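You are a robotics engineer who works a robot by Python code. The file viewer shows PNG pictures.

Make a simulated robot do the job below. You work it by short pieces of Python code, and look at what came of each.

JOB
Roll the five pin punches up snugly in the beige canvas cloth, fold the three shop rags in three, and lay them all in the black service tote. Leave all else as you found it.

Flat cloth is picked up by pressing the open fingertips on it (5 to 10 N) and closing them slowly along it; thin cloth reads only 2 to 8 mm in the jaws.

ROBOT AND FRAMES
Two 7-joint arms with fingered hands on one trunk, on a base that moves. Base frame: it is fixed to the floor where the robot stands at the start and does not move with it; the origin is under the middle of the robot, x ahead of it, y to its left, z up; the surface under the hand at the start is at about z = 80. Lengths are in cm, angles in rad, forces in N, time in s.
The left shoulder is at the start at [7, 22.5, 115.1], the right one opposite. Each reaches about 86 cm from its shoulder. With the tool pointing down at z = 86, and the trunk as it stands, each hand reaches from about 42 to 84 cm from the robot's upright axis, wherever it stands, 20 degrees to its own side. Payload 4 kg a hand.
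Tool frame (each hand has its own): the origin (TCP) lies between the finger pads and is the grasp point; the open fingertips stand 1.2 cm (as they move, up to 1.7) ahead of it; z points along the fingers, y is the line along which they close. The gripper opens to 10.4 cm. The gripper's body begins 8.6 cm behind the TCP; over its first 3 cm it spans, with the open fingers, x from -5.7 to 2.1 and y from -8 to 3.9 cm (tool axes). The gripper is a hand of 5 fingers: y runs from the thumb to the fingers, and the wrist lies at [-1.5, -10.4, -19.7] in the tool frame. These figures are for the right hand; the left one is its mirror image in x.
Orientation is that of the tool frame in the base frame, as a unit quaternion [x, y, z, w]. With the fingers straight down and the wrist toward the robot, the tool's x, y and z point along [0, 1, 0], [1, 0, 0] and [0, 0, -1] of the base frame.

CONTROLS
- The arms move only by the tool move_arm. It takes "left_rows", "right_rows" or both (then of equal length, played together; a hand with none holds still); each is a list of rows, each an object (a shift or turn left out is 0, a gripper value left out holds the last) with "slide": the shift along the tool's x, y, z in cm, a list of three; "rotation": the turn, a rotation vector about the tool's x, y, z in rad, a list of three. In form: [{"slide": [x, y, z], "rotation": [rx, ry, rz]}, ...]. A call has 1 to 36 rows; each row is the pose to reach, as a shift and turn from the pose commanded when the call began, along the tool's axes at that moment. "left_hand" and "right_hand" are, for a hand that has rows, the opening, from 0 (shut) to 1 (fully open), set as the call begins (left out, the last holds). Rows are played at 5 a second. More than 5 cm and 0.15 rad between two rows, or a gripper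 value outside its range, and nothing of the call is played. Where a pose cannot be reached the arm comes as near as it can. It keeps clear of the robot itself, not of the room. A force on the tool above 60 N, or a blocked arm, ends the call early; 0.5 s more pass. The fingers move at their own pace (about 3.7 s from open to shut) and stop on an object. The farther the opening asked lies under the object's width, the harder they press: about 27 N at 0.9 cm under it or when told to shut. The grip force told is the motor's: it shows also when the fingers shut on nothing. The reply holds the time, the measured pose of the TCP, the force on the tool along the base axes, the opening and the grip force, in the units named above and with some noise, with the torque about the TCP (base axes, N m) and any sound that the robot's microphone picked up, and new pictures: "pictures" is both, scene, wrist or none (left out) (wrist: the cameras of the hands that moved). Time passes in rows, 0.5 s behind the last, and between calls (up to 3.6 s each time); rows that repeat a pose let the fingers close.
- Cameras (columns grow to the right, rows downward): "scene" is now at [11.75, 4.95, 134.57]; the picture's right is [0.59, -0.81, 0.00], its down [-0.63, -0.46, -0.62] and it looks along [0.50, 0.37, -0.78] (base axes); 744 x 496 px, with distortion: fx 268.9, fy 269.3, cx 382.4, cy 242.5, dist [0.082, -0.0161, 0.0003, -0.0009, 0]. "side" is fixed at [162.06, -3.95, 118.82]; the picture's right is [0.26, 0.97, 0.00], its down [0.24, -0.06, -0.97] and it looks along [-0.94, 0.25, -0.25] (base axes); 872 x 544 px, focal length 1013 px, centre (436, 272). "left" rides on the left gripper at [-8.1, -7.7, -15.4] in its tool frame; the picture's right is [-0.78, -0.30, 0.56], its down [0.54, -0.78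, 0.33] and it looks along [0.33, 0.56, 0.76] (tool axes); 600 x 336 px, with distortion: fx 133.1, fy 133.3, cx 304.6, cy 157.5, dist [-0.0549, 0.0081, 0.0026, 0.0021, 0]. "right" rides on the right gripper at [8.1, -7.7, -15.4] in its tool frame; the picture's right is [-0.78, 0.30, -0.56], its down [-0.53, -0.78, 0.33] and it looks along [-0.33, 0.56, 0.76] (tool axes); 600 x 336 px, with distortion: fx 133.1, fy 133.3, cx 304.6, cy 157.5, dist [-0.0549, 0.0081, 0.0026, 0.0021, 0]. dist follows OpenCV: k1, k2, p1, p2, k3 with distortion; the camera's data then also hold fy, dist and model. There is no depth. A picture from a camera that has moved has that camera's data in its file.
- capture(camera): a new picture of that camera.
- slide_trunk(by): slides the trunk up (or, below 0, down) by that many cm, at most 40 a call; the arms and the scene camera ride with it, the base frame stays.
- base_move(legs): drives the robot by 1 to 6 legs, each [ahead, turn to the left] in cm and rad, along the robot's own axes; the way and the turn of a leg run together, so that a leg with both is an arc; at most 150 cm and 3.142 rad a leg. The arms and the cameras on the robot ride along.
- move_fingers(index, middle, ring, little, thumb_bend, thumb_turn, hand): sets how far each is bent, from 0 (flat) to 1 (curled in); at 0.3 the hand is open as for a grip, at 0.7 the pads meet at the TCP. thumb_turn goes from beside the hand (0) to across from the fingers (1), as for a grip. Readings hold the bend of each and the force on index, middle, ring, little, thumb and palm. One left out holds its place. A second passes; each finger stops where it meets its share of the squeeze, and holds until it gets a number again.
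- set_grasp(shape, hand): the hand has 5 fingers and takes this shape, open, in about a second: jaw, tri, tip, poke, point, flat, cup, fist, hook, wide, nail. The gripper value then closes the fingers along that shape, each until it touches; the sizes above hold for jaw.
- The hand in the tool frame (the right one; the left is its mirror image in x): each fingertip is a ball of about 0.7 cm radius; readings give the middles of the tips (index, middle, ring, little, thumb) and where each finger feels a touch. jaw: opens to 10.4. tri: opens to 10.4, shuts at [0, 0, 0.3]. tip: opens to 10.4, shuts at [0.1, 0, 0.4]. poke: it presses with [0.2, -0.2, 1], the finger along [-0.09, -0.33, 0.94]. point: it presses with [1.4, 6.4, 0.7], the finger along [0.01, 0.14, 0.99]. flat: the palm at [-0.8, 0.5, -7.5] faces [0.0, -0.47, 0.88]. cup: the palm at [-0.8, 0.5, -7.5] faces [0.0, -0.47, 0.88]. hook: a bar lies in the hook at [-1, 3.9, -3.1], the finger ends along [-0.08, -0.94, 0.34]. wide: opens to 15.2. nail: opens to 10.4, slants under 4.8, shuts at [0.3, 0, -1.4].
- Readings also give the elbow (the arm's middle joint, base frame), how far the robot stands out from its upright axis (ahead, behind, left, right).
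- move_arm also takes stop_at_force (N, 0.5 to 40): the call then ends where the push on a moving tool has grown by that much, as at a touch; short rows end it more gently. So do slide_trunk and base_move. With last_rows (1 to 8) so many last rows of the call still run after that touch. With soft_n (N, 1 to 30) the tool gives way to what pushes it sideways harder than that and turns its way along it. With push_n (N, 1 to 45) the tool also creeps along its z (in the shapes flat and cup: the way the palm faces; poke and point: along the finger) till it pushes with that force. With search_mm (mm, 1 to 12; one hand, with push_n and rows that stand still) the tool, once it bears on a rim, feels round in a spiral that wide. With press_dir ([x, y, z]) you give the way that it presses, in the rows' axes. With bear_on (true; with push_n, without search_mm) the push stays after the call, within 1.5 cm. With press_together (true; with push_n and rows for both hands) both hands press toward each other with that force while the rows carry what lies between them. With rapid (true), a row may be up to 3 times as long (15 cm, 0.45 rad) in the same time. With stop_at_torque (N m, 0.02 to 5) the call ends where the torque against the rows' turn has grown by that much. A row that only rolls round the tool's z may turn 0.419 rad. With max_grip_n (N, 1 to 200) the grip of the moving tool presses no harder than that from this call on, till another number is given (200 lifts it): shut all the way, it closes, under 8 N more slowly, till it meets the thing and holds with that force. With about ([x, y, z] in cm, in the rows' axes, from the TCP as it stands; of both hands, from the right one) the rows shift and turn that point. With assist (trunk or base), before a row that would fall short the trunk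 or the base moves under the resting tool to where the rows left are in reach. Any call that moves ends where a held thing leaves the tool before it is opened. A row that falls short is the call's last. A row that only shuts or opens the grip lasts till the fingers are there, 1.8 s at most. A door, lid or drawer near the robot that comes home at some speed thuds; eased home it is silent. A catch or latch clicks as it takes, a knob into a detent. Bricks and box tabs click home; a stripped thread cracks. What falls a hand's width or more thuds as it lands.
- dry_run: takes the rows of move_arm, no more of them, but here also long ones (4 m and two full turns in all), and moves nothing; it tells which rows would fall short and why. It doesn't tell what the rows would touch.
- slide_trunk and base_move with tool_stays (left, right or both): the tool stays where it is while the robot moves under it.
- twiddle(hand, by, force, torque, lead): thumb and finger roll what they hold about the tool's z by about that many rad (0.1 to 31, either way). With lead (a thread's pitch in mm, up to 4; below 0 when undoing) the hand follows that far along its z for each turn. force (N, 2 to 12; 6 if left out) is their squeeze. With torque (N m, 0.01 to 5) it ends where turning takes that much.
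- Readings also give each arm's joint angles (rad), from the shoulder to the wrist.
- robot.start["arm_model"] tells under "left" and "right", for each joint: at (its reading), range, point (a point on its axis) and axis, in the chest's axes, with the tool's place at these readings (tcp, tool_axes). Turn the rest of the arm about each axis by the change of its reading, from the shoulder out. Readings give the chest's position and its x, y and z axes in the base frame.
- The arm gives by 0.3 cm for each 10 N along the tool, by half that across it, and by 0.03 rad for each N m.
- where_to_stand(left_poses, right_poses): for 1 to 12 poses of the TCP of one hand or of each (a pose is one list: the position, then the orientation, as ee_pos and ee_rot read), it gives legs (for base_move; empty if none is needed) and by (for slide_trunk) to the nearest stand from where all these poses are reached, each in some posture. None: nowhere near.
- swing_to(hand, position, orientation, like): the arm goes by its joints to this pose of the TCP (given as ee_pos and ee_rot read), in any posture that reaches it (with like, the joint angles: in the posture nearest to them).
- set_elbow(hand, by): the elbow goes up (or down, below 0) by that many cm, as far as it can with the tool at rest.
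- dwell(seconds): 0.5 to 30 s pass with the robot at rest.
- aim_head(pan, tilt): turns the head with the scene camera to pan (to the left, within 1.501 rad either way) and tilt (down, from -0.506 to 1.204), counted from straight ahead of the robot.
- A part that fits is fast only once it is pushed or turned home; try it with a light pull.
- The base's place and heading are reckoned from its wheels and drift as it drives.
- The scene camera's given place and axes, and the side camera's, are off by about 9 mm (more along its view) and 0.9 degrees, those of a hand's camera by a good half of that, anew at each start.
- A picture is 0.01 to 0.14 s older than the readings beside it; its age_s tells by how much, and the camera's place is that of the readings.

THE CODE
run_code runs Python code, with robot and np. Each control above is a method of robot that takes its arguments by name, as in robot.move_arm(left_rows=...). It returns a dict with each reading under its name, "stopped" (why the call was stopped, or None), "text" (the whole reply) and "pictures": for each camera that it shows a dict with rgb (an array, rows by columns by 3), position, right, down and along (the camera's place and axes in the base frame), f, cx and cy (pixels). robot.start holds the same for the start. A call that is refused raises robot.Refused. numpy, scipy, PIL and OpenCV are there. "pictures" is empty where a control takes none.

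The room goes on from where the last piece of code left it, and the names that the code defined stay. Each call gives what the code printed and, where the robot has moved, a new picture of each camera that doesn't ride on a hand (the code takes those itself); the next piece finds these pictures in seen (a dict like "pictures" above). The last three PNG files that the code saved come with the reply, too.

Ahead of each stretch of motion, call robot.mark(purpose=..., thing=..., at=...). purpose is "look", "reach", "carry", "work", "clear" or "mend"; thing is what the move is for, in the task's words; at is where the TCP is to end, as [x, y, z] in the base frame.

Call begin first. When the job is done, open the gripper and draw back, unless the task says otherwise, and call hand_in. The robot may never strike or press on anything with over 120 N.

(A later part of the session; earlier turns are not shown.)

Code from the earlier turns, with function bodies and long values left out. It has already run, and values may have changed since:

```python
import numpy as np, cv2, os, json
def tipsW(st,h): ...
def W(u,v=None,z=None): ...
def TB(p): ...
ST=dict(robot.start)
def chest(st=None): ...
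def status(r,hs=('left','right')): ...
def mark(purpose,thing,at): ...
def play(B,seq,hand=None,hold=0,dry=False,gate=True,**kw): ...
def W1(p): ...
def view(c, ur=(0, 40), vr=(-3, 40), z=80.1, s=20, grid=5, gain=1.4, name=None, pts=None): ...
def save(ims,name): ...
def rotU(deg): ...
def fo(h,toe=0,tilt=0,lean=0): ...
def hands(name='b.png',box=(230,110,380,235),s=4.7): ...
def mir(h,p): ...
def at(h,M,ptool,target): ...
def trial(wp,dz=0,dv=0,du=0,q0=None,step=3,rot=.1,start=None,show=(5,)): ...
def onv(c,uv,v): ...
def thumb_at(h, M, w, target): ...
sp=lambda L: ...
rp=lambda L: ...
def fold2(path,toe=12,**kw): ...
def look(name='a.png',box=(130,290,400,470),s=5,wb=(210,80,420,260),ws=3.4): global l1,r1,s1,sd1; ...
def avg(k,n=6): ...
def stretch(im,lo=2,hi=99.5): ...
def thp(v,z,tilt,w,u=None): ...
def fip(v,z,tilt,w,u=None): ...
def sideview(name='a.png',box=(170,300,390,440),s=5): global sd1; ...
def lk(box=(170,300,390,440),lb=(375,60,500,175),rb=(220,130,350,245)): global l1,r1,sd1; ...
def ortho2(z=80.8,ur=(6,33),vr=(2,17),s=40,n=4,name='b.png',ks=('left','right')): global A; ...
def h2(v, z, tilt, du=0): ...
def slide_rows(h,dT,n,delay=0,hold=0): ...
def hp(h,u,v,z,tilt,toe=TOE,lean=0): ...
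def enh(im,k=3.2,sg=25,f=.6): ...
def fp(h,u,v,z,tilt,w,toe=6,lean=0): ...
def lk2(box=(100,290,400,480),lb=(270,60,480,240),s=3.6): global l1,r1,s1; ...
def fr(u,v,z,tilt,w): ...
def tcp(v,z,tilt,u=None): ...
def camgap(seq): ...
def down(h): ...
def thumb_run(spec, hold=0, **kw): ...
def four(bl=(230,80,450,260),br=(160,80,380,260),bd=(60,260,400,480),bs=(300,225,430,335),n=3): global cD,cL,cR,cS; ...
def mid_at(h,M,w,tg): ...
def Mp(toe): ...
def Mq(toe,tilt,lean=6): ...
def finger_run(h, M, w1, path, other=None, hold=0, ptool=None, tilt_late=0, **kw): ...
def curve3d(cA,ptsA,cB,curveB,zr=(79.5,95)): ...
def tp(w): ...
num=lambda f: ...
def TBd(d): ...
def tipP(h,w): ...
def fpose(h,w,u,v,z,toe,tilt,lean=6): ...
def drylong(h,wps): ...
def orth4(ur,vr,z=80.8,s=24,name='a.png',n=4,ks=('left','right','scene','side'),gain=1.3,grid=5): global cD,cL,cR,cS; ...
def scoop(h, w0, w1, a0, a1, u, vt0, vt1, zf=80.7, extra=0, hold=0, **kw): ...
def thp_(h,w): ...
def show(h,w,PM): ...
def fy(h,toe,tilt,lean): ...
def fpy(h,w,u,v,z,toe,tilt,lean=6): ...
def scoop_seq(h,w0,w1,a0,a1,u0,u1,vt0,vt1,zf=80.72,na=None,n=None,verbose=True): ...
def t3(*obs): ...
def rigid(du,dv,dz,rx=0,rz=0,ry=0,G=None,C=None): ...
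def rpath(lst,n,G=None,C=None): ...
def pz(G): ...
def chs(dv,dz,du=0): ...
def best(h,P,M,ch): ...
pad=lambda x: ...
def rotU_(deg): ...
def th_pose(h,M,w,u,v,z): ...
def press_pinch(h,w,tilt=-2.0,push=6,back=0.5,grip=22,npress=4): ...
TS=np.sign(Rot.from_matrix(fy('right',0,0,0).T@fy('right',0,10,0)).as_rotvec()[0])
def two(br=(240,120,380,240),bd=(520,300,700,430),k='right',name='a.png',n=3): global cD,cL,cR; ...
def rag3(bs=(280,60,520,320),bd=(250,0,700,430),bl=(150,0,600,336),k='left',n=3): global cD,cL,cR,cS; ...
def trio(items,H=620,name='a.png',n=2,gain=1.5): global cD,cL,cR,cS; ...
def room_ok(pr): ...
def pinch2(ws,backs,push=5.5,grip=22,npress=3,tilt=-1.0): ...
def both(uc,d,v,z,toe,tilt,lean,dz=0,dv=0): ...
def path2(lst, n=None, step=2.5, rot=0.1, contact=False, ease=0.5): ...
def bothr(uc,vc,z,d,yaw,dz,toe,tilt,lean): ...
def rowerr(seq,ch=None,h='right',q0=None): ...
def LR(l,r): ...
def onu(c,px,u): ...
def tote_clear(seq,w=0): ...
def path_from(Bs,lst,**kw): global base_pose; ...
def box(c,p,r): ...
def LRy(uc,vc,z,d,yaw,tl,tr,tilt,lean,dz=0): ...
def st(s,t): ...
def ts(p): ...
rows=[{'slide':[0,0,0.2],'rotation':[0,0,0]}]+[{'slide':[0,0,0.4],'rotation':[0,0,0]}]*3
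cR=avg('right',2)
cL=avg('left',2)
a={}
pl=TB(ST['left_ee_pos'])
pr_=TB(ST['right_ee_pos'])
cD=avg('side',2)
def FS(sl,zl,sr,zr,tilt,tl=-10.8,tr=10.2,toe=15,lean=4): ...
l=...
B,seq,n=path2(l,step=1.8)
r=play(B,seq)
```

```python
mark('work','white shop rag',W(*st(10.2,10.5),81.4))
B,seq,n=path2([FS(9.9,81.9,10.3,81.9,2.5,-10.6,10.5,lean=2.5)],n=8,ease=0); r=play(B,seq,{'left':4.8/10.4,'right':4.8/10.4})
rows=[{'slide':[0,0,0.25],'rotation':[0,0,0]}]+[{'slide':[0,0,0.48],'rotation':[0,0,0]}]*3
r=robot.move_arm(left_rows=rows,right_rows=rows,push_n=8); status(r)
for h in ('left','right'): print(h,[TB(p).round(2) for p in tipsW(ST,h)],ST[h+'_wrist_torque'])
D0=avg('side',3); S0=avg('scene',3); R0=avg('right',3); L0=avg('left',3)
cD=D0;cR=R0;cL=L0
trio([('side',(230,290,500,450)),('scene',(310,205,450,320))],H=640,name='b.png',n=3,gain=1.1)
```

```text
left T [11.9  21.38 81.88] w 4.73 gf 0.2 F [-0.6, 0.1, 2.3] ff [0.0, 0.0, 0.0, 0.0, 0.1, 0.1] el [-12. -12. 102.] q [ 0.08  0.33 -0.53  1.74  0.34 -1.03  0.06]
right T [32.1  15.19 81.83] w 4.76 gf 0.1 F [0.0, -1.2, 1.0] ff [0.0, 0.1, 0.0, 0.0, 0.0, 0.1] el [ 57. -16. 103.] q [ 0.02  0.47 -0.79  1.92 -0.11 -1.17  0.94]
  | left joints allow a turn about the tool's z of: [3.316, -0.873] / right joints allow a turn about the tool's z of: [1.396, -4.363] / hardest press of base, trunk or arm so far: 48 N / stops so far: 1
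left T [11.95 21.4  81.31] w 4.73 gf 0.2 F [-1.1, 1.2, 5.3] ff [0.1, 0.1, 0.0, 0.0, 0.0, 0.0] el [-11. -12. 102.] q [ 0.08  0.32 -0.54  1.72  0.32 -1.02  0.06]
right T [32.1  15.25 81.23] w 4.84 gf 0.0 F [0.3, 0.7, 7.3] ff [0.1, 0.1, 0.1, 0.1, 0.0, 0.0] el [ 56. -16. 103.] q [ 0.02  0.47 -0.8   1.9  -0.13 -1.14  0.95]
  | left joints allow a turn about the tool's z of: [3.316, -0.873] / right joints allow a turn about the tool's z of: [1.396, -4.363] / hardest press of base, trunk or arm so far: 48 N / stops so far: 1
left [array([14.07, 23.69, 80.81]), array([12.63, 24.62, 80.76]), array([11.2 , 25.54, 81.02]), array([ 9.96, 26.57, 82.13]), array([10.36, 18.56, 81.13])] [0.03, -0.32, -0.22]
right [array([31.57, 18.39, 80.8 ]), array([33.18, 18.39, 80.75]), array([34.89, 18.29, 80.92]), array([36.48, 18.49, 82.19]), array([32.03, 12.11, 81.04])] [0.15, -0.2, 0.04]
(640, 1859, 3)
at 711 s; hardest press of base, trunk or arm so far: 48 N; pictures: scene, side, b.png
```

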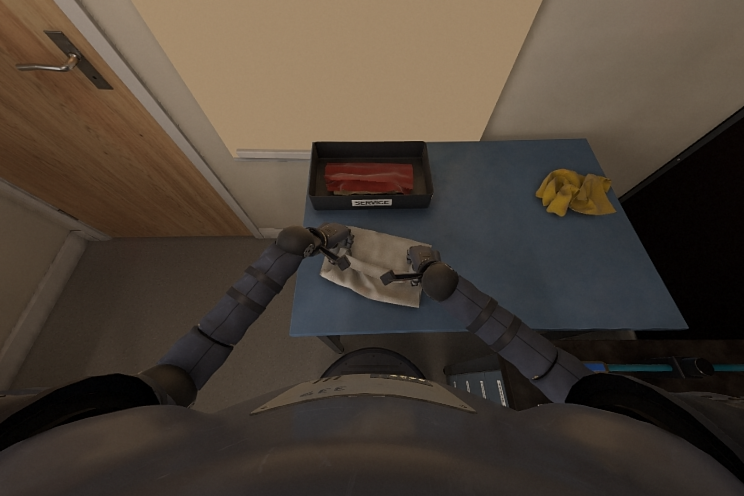

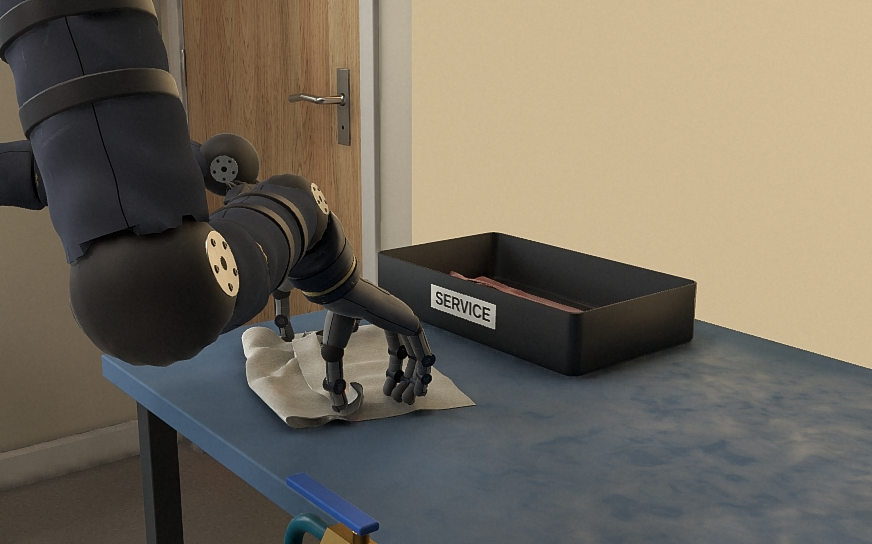

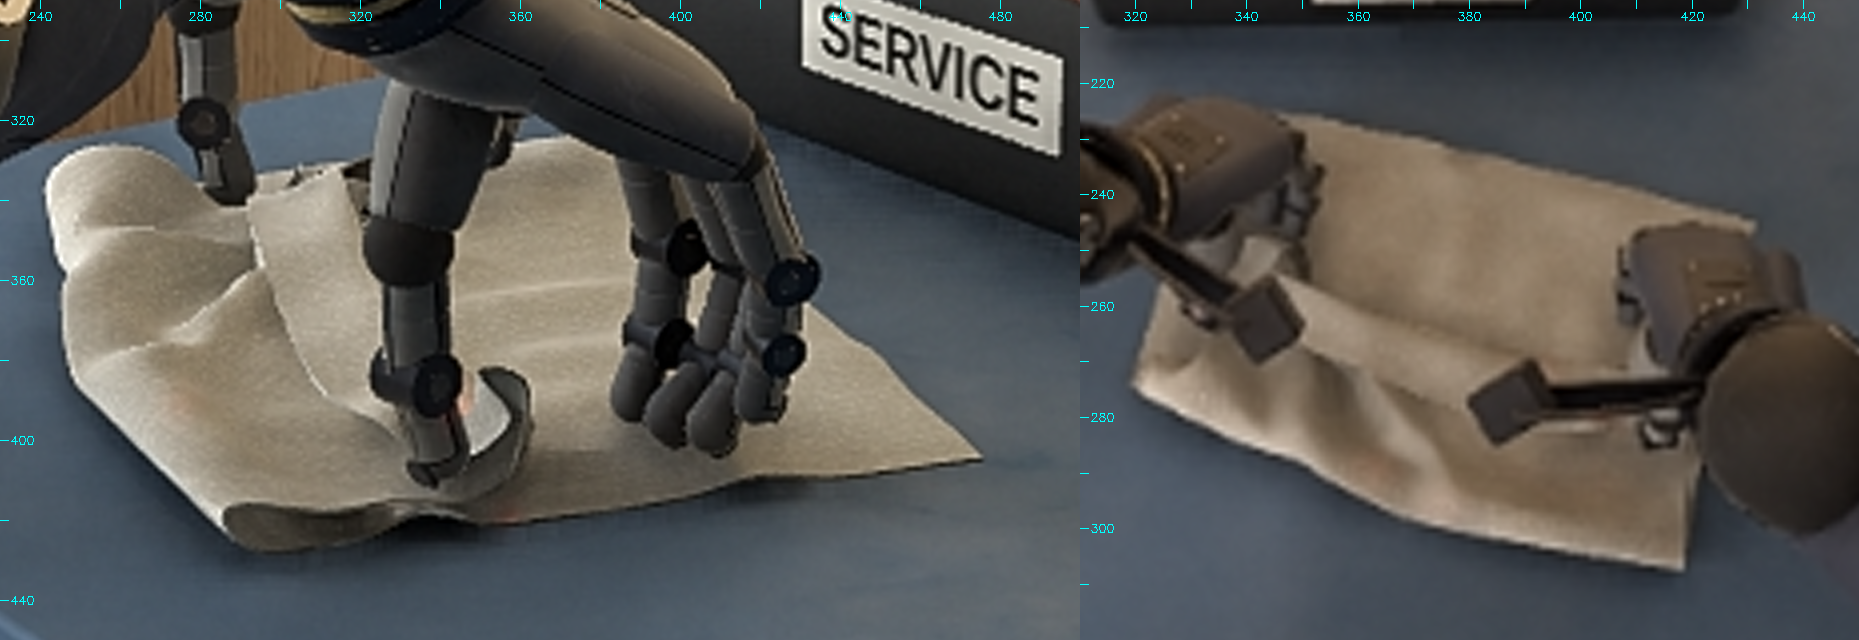

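```python
a={}
for h,t0 in (('left',-0.6),('right',0.0)):
    a[h+'_rows']=[{'slide':[0,-0.3*min(1.7,0.56*k),0.04],'rotation':[np.radians(t0+0.5*min(1,k/3))*TS,0,0]} for k in range(1,5)]; a[h+'_hand']=3.1/10.4
r=robot.move_arm(**a,push_n=8,max_grip_n=20); status(r)
for h in ('left','right'): print(h,[TB(p).round(2) for p in tipsW(ST,h)])
trio([('side',(230,290,500,450)),('scene',(310,205,450,320))],H=640,name='b.png',n=3,gain=1.1)
cR=avg('right',2); cL=avg('left',2)
trio([('right',box(cR,ST['right_ee_pos'],50)),('left',box(cL,ST['left_ee_pos'],50)),('right',box(cR,ST['left_ee_pos'],45))],H=600,name='a.png',n=3,gain=1.1)
```

```text
left T [11.75 20.92 81.08] w 2.32 gf 3.8 F [0.7, 0.7, 6.0] ff [0.1, 0.0, 0.0, 0.0, 0.0, 0.0] el [-12. -12. 102.] q [ 0.07  0.33 -0.53  1.73  0.33 -1.01  0.06]
right T [31.93 14.78 81.05] w 2.38 gf 4.5 F [-1.5, 1.0, 5.9] ff [0.0, 0.1, 0.2, 0.0, 0.1, 0.0] el [ 56. -16. 103.] q [ 0.01  0.46 -0.8   1.9  -0.12 -1.15  0.95]
  | left joints allow a turn about the tool's z of: [3.316, -0.873] / right joints allow a turn about the tool's z of: [1.396, -4.363] / hardest press of base, trunk or arm so far: 48 N / stops so far: 1
left [array([12.9 , 21.82, 80.72]), array([11.74, 22.95, 80.73]), array([10.14, 23.73, 80.93]), array([ 9.02, 24.71, 82.03]), array([11.37, 20.15, 81.15])]
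right [array([31.38, 16.07, 80.89]), array([33.09, 16.44, 80.78]), array([34.75, 16.27, 80.79]), array([36.3 , 16.59, 81.96]), array([31.75, 14.16, 81.2 ])]
(640, 1859, 3)
(600, 1800, 3)
at 713 s; hardest press of base, trunk or arm so far: 48 N; pictures: scene, side, b.png, a.png
```

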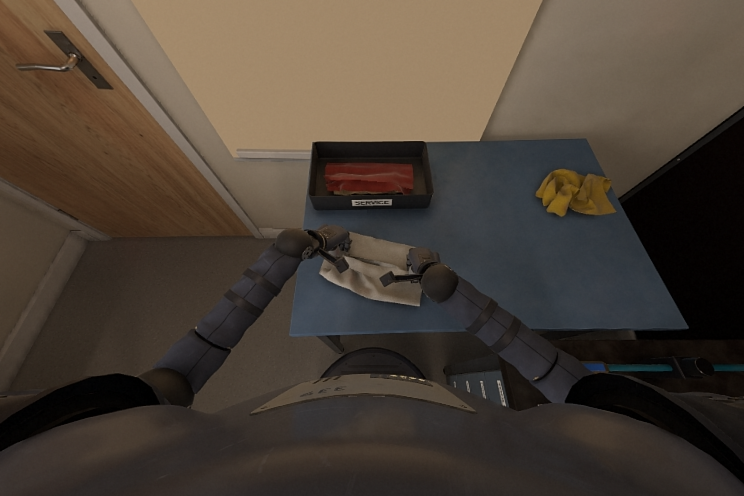

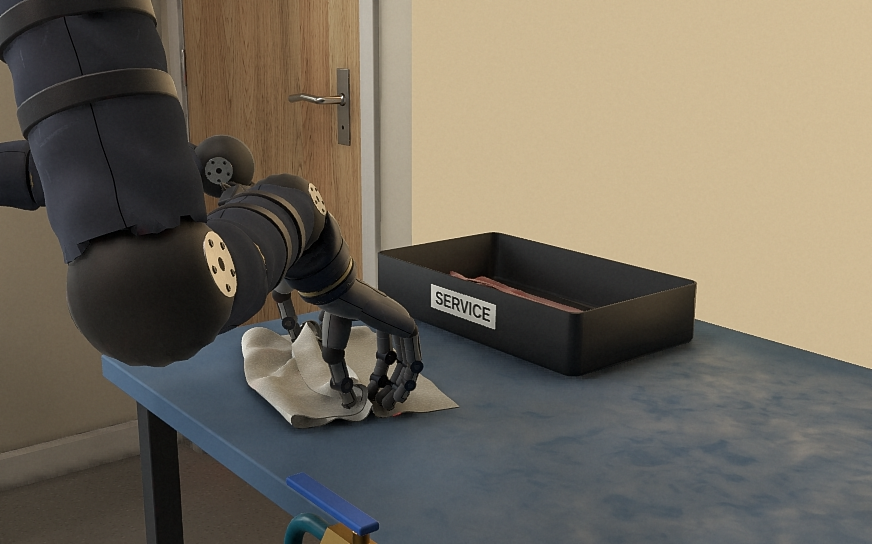

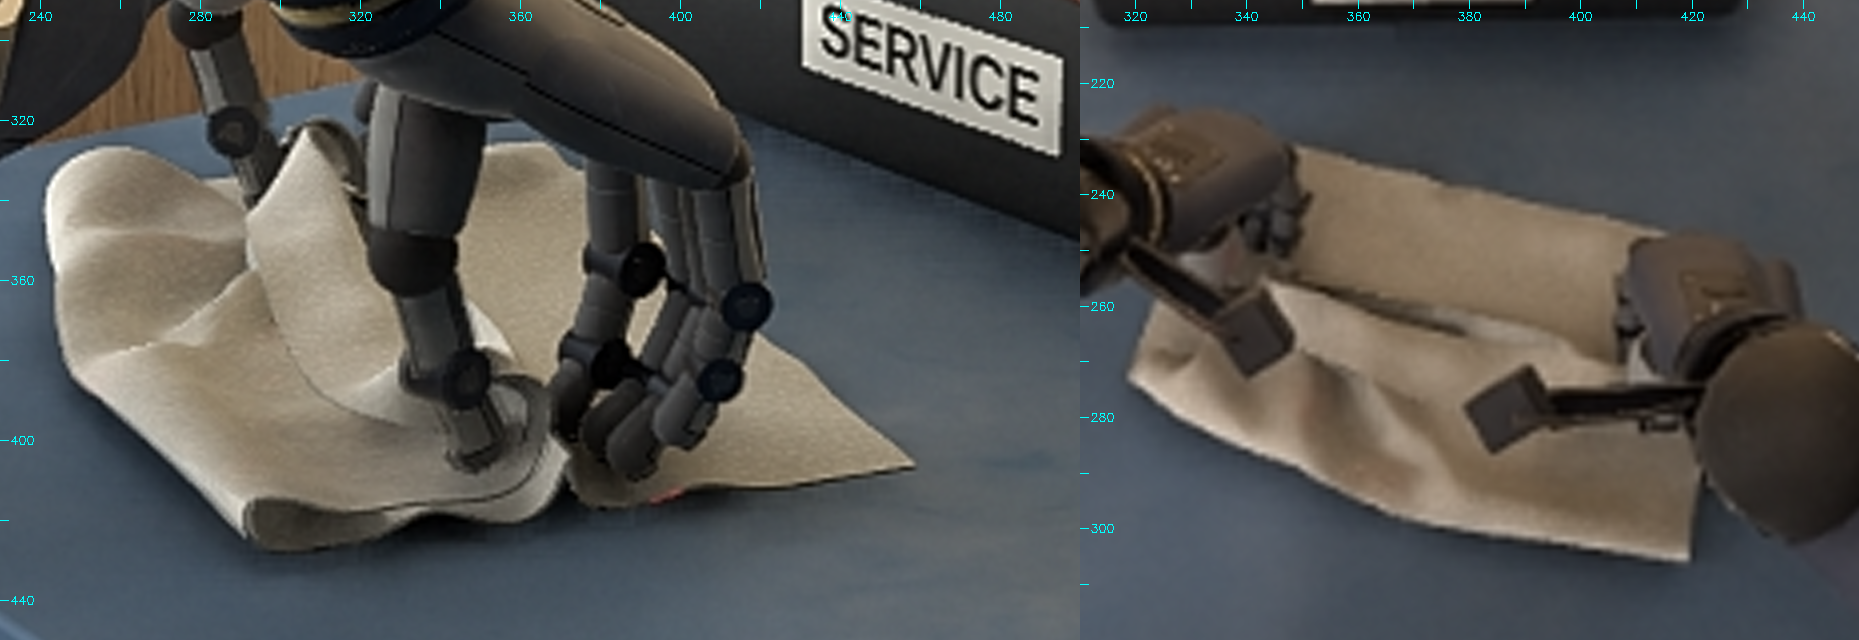

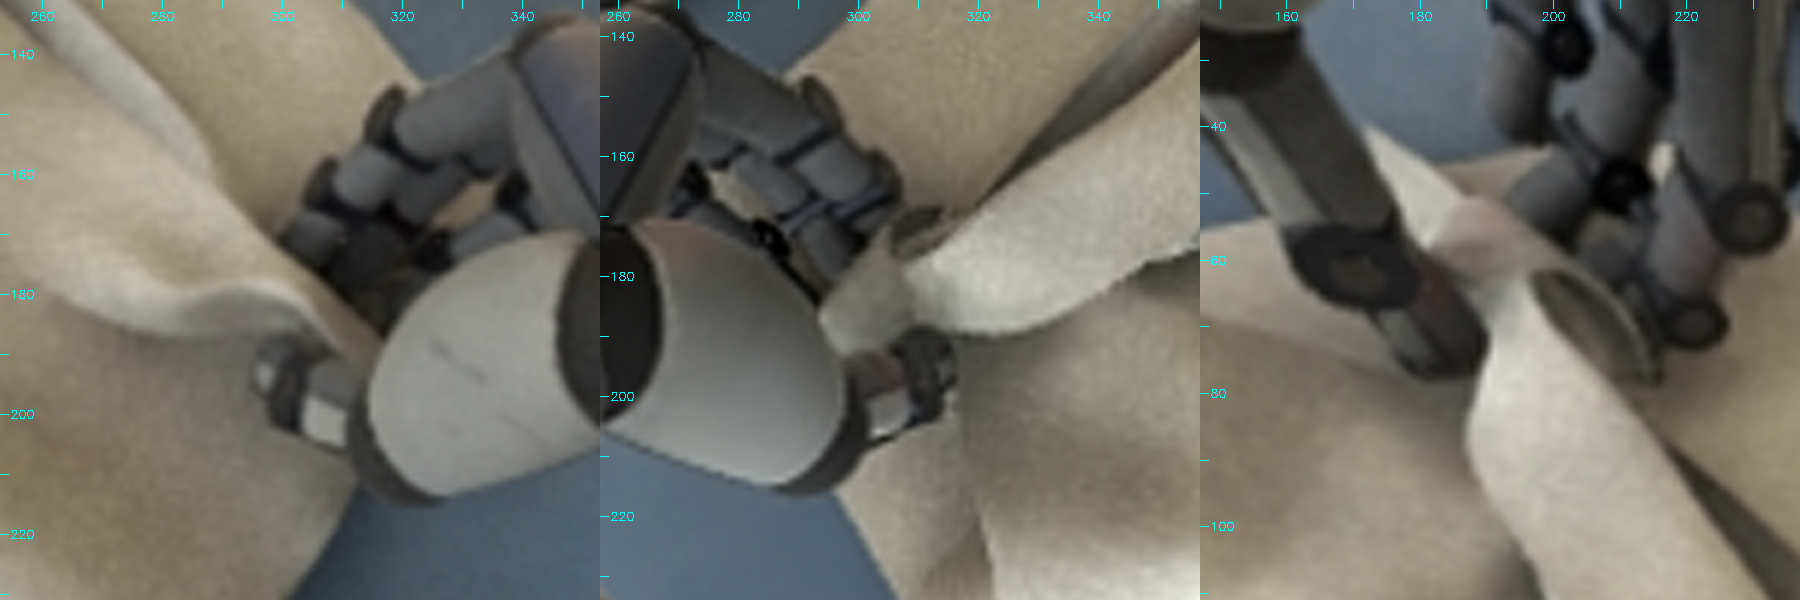

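```python
a={h+'_rows':[{'slide':[0,-y,0.03],'rotation':[0,0,0]} for y in (0.45,0.9,1.3)] for h in ('left','right')}
r=robot.move_arm(**a,push_n=7); status(r)
a={}
for h in ('left','right'):
    a[h+'_rows']=[{'slide':[0,-0.15*min(3,k),0.0],'rotation':[np.radians(-1.0*min(1,k/2))*TS,0,0]} for k in range(1,9)]; a[h+'_hand']=0.0
r=robot.move_arm(**a,push_n=7,max_grip_n=22); status(r)
for h in ('left','right'): print(h,[TB(p).round(2) for p in tipsW(ST,h)])
trio([('side',(230,290,500,450)),('scene',(310,205,450,320))],H=640,name='b.png',n=3,gain=1.1)
cR=avg('right',2); cL=avg('left',2)
trio([('right',box(cR,ST['right_ee_pos'],50)),('left',box(cL,ST['left_ee_pos'],50)),('right',box(cR,ST['left_ee_pos'],45))],H=600,name='a.png',n=3,gain=1.1)
```

```text
left T [11.2  19.82 81.22] w 2.15 gf 0.2 F [2.6, 1.4, 7.5] ff [0.1, 0.1, 0.0, 0.0, 0.0, 0.0] el [-12. -13. 102.] q [ 0.04  0.35 -0.53  1.76  0.33 -1.    0.06]
right T [31.84 13.51 81.2 ] w 2.03 gf 0.2 F [-4.3, 1.8, 6.1] ff [0.0, 0.1, 0.0, 0.0, 0.0, 0.1] el [ 57. -17. 103.] q [-0.02  0.48 -0.8   1.94 -0.14 -1.15  0.96]
  | left joints allow a turn about the tool's z of: [3.491, -0.873] / right joints allow a turn about the tool's z of: [1.396, -4.363] / hardest press of base, trunk or arm so far: 48 N / stops so far: 1
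left T [10.91 19.42 81.15] w 0.9 gf 21.9 F [0.8, 1.0, 7.0] ff [0.1, 0.0, 0.1, 0.1, 0.1, 0.0] el [-13. -14. 102.] q [ 0.01  0.37 -0.52  1.78  0.33 -0.98  0.06]
right T [31.92 12.95 81.15] w 0.58 gf 22.1 F [-1.6, 0.3, 6.6] ff [0.1, 0.0, 0.0, 0.0, 0.1, 0.1] el [ 57. -18. 103.] q [-0.04  0.48 -0.8   1.95 -0.18 -1.15  0.97]
  | left joints allow a turn about the tool's z of: [3.491, -0.873] / right joints allow a turn about the tool's z of: [1.222, -4.712] / hardest press of base, trunk or arm so far: 48 N / stops so far: 1
left [array([12.01, 20.26, 80.74]), array([10.48, 20.8 , 80.74]), array([ 8.98, 21.41, 81.  ]), array([ 7.64, 22.45, 82.14]), array([10.81, 19.32, 81.14])]
right [array([31.12, 13.92, 80.78]), array([32.99, 13.8 , 80.82]), array([34.74, 13.46, 81.01]), array([36.26, 13.61, 82.12]), array([31.84, 12.59, 81.04])]
(640, 1859, 3)
(600, 1800, 3)
at 716 s; hardest press of base, trunk or arm so far: 48 N; pictures: scene, side, b.png, a.png
```

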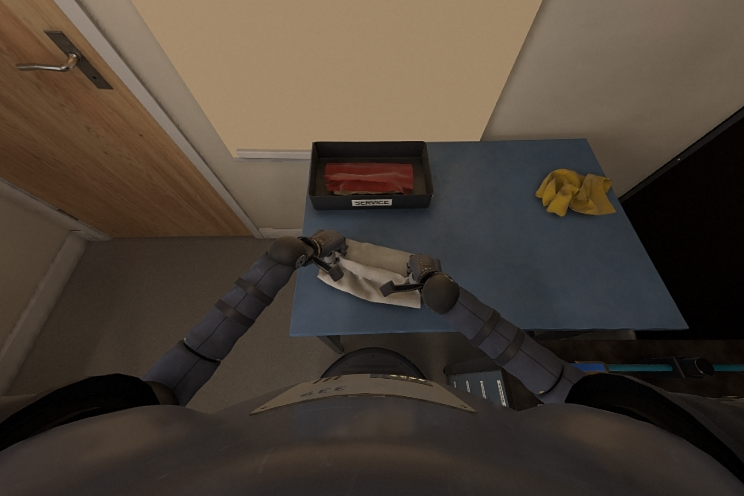

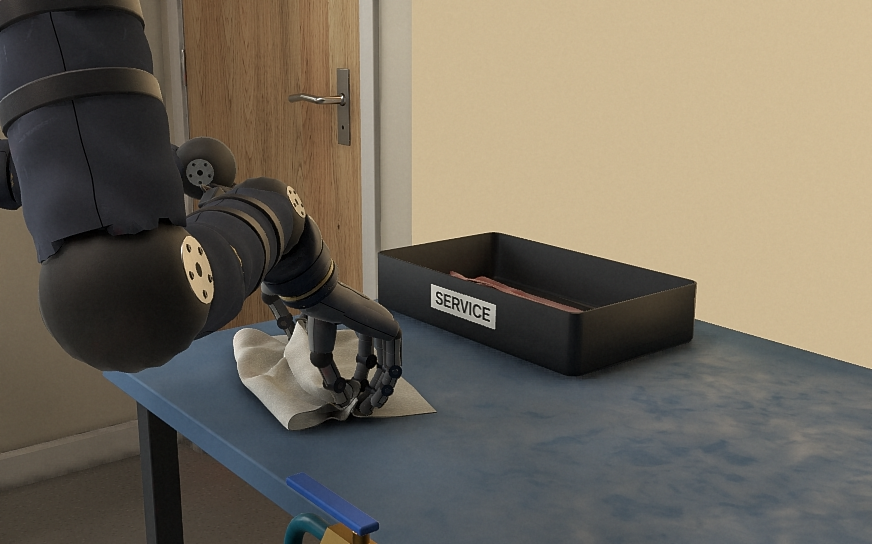

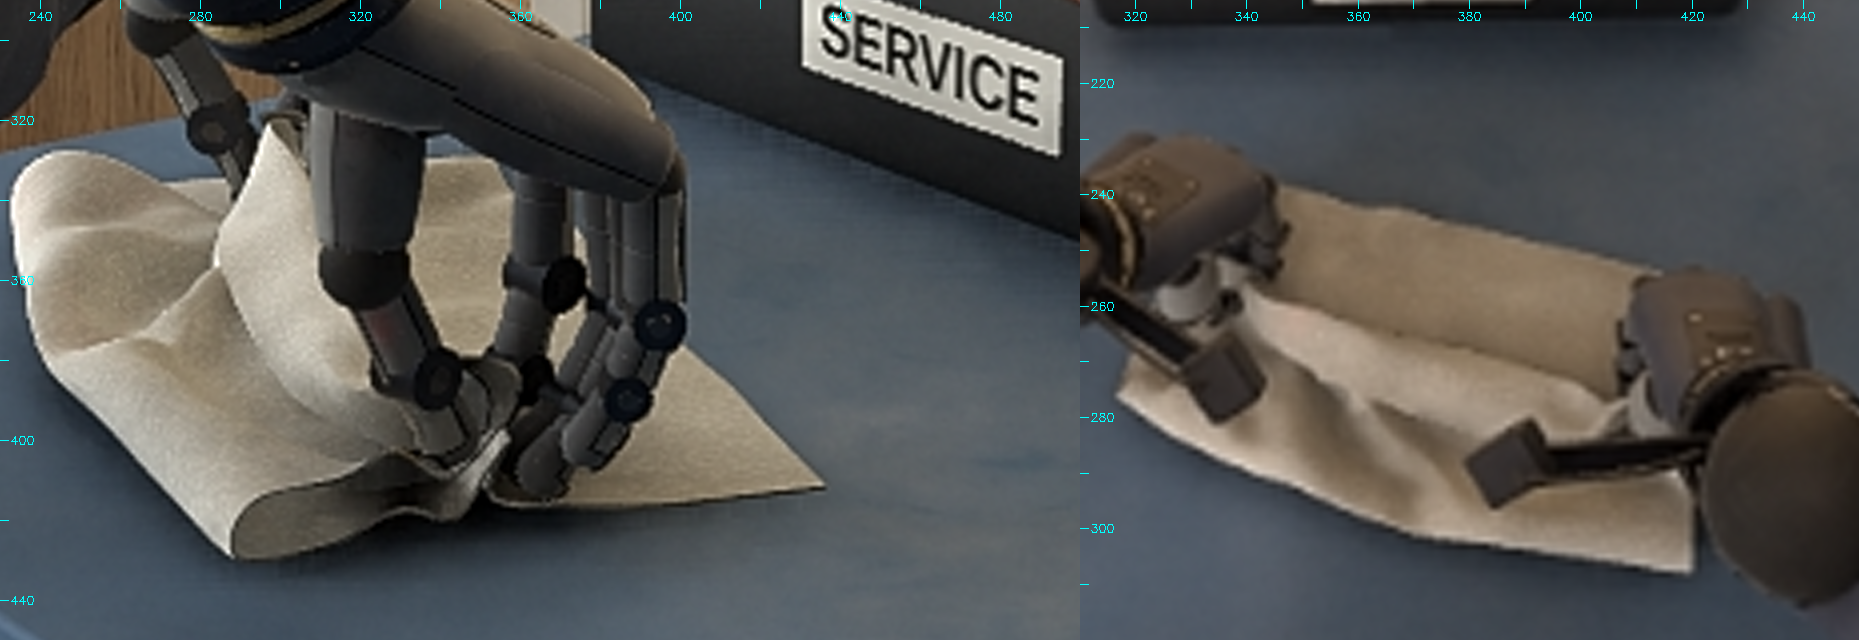

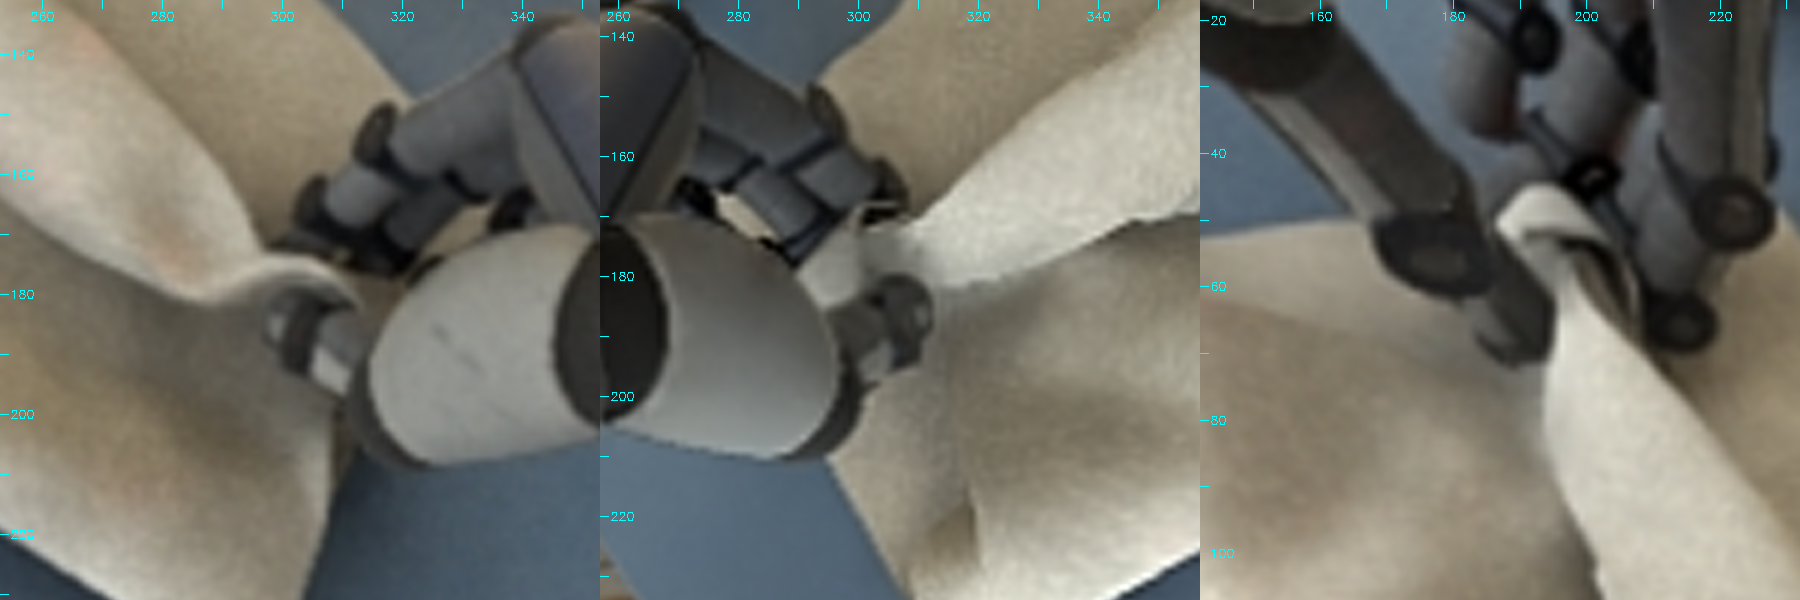

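```python
pl=TB(ST['left_ee_pos']); pr_=TB(ST['right_ee_pos'])
l=[LR((pl[0]+0.1,pl[1],82.6,31,1,2.5),(pr_[0]-0.1,pr_[1],82.6,-1,1,2.5)),LR((pl[0]-0.1,pl[1]+0.8,88,28,-6,3),(pr_[0]-0.2,pr_[1]+2.4,88,6,-6,3)),both(21,21.4,22,95,20,-16,3,dv=-2)]
B,seq,n=path2(l,step=1.4,contact=True); print(n,camgap(seq).min())
mark('work','white shop rag',seq['right'][-1][0]); r=play(B,seq)
cD=avg('side',2)
trio([('side',box(cD,W(26,22,90),100)),('scene',(300,190,460,310))],H=800,name='a.png',n=3,gain=1.1)
trio([('right',(140,50,380,280)),('left',(240,50,480,280))],H=800,name='b.png',n=3,gain=1.1)
```

```text
15 11.318896139756514
left T [10.24 23.03 94.8 ] w 0.78 gf 22.2 F [-0.3, -1.2, 1.3] ff [0.0, 0.0, 0.0, 0.1, 0.1, 0.1] el [-12. -16. 102.] q [-0.06  0.34 -0.38  2.13  0.16 -1.02  0.24]
right T [31.8  21.01 94.77] w 0.32 gf 21.8 F [-0.5, 0.0, -0.5] ff [0.0, 0.1, 0.0, 0.0, 0.0, 0.0] el [ 63. -12. 108.] q [ 0.18  0.7  -0.77  2.15  0.12 -0.94  0.71]
  | left joints allow a turn about the tool's z of: [4.887, -0.698] / right joints allow a turn about the tool's z of: [1.571, -4.887] / hardest press of base, trunk or arm so far: 48 N / stops so far: 1
(800, 1866, 3)
(800, 1668, 3)
at 720 s; hardest press of base, trunk or arm so far: 48 N; pictures: scene, side, a.png, b.png
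```

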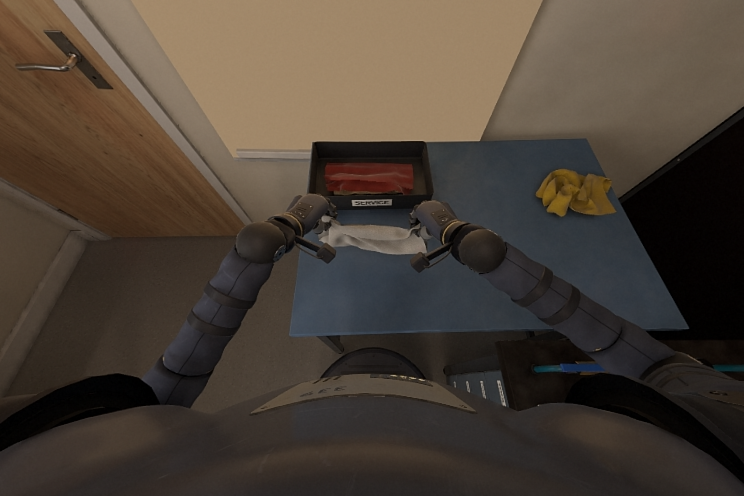

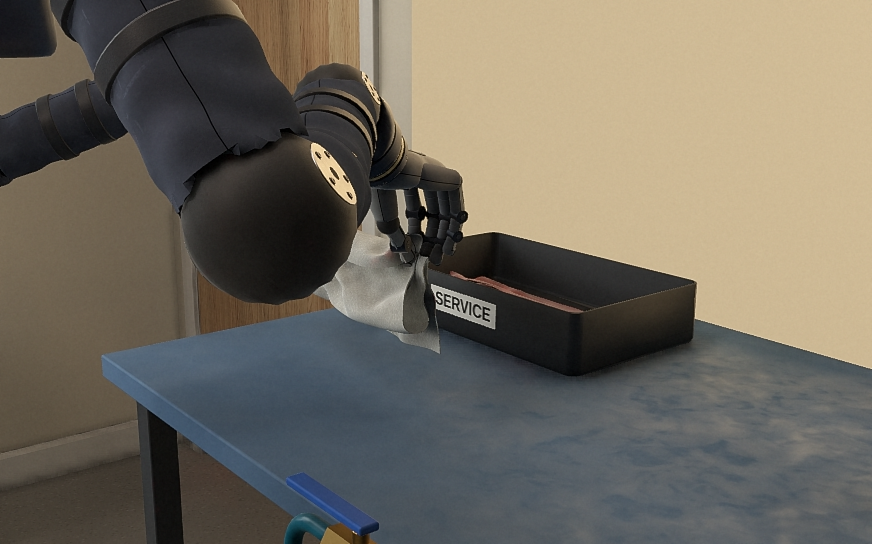

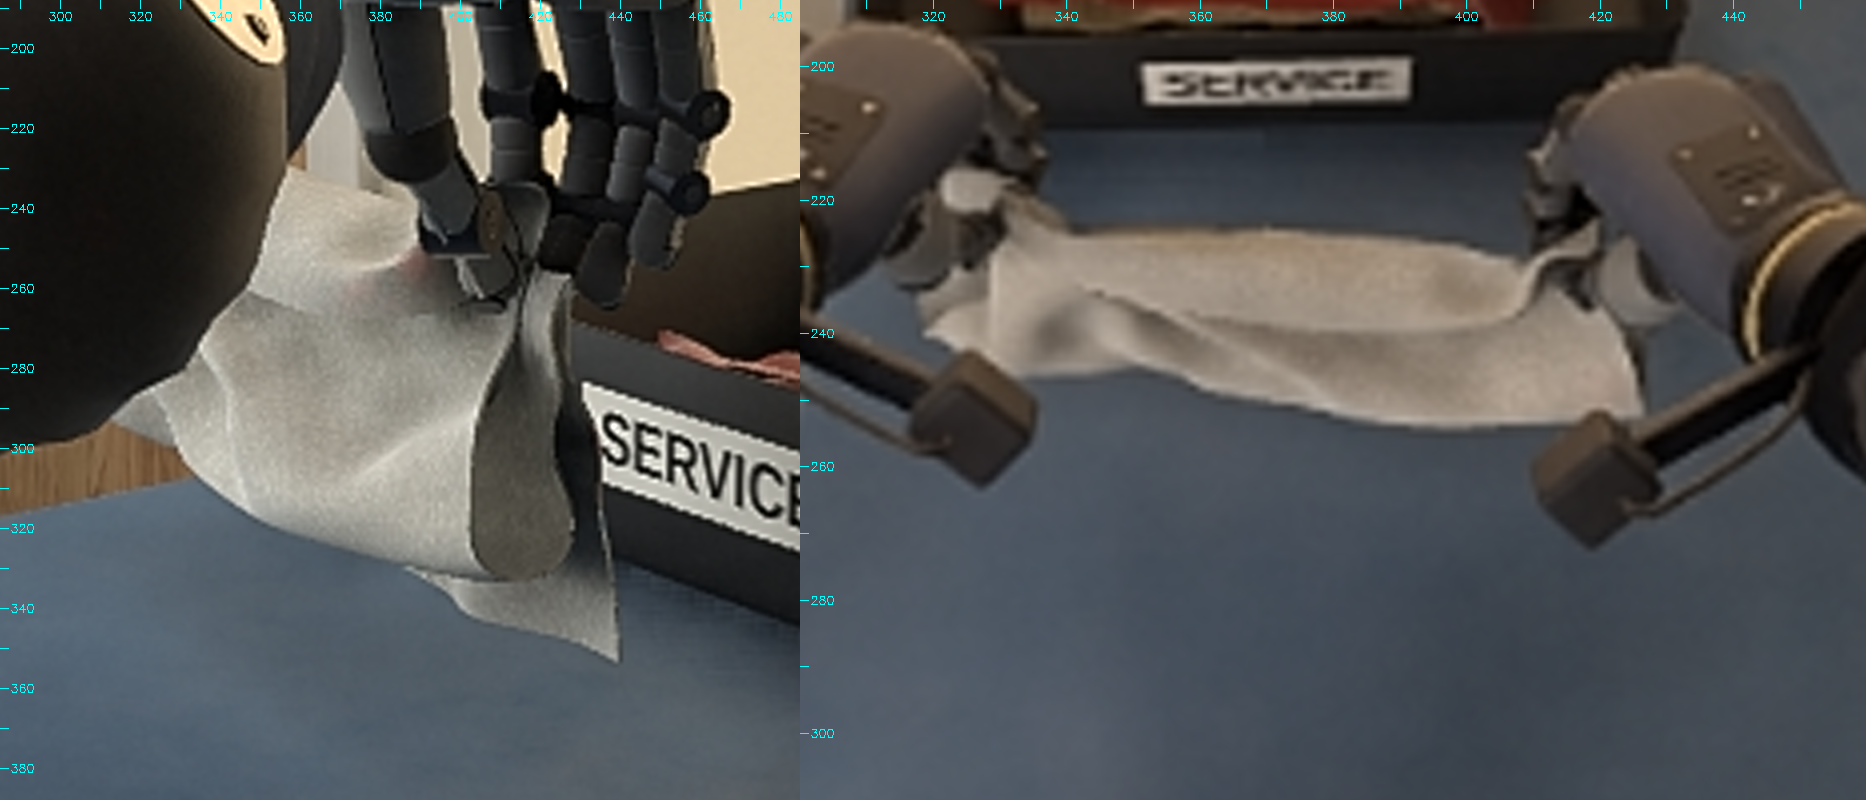

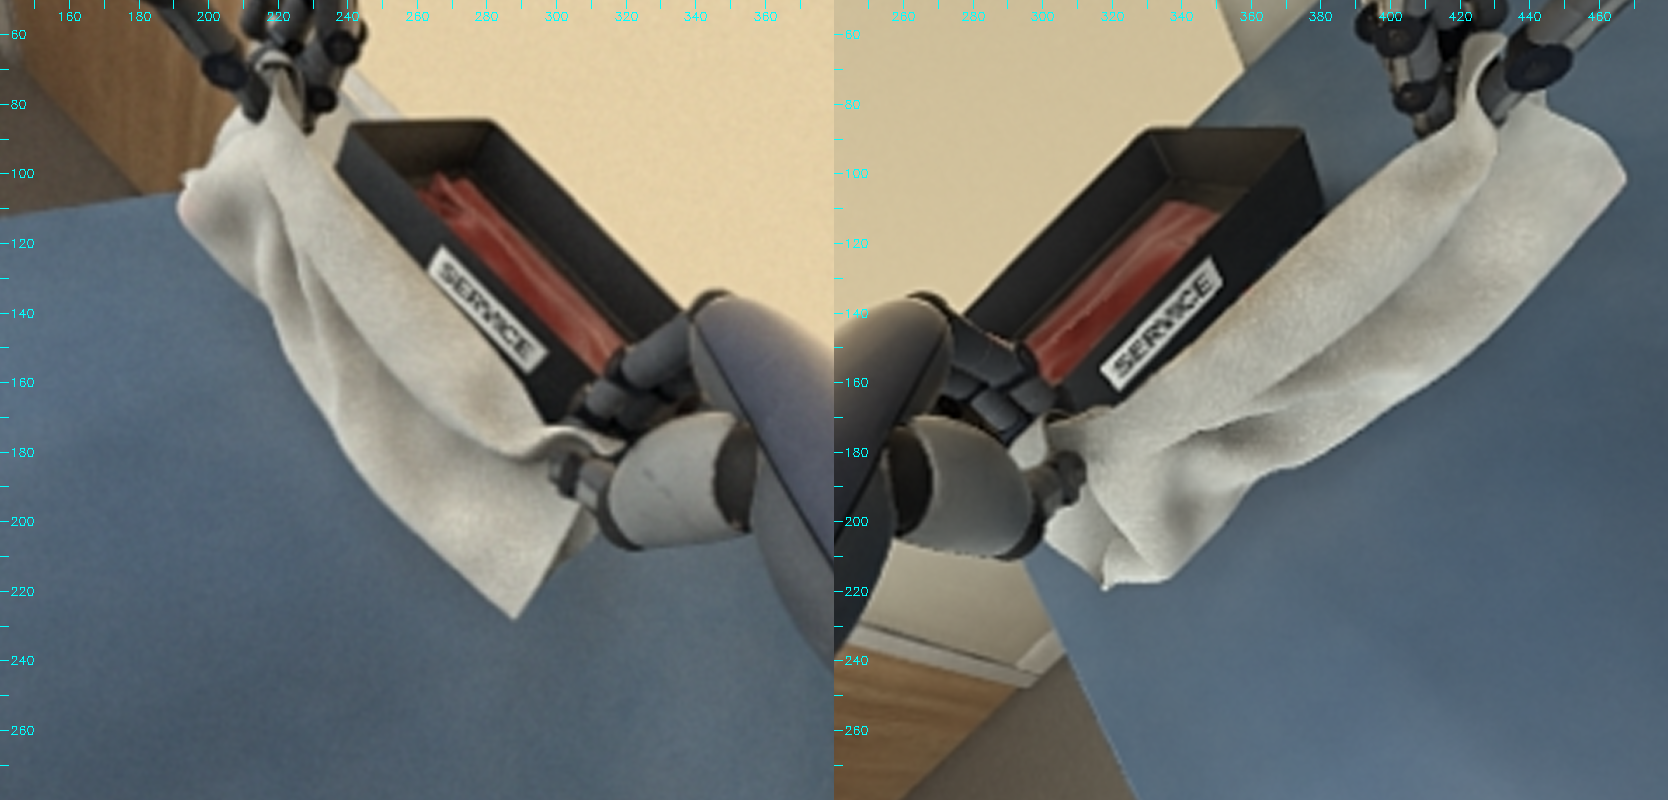

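```python
mark('carry','white shop rag',W(31.5,54.5,100))
r=robot.slide_trunk(by=-6,tool_stays='both'); status(r); print(chest()[0])
l=[both(20.9,21.5,28,100.3,20,-20,3,dv=-1),both(20.8,21.5,42,101.3,20,-23,3),both(20.8,21.5,53,100,20,-24,3),both(20.8,21.5,54.6,98.6,20,-24,3)]
B,seq,n=path2(l,step=3.0); print(n,camgap(seq).min()); play(B,seq,dry=True)
r=play(B,seq)
trio([('side',(430,130,720,360)),('scene',(290,90,460,210))],H=680,name='a.png',n=3,gain=1.2)
trio([('right',(140,50,380,300)),('left',(240,50,480,300))],H=800,name='b.png',n=3,gain=1.3)
```

```text
left T [10.26 23.07 94.96] w 0.78 gf 22.2 F [0.9, 0.9, 1.1] ff [0.1, 0.0, 0.1, 0.0, 0.1, 0.0] el [-12. -13.  96.] q [ 0.04  0.34 -0.36  2.26  0.2  -1.24  0.26]
right T [31.78 21.08 94.92] w 0.29 gf 21.7 F [-1.4, 1.1, -0.4] ff [0.0, 0.1, 0.0, 0.0, 0.0, 0.1] el [ 64. -10. 103.] q [ 0.28  0.72 -0.74  2.28  0.24 -1.12  0.7 ]
  | hardest press of base, trunk or arm so far: 48 N / stops so far: 1
[ 70.75 -24.3  127.21]
15 15.917423646989802
 pred left n 15 err 0.0 margin 0.25 q [ 0.84  0.15 -0.36  1.04  0.55 -0.75 -0.14] elbow end [ -6.   9. 107.] min [-12. -12.  96.] max [ -6.   9. 107.]
 pred right n 15 err 0.0 margin 0.23 q [ 1.    0.26 -0.81  0.94  0.78 -0.59  0.06] elbow end [ 51.  10. 111.] min [ 51.  -9. 103.] max [ 64.  10. 111.]
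 dry: None | every row is in reach
left T [10.09 54.56 98.48] w 0.75 gf 22.0 F [0.2, -1.5, 1.6] ff [0.0, 0.0, 0.0, 0.1, 0.0, 0.0] el [ -7.  10. 108.] q [ 0.87  0.21 -0.49  1.04  0.6  -0.71 -0.05]
right T [31.61 54.55 98.47] w 0.29 gf 22.7 F [-0.5, 0.1, -0.7] ff [0.2, 0.1, 0.0, 0.0, 0.0, 0.0] el [ 51.  10. 111.] q [ 1.    0.26 -0.8   0.95  0.78 -0.6   0.06]
  | left joints allow a turn about the tool's z of: [0.873, -1.745] / right joints allow a turn about the tool's z of: [1.571, -0.175] / hardest press of base, trunk or arm so far: 48 N / stops so far: 1
(680, 1820, 3)
(800, 1536, 3)
at 726 s; hardest press of base, trunk or arm so far: 48 N; pictures: scene, side, a.png, b.png
```

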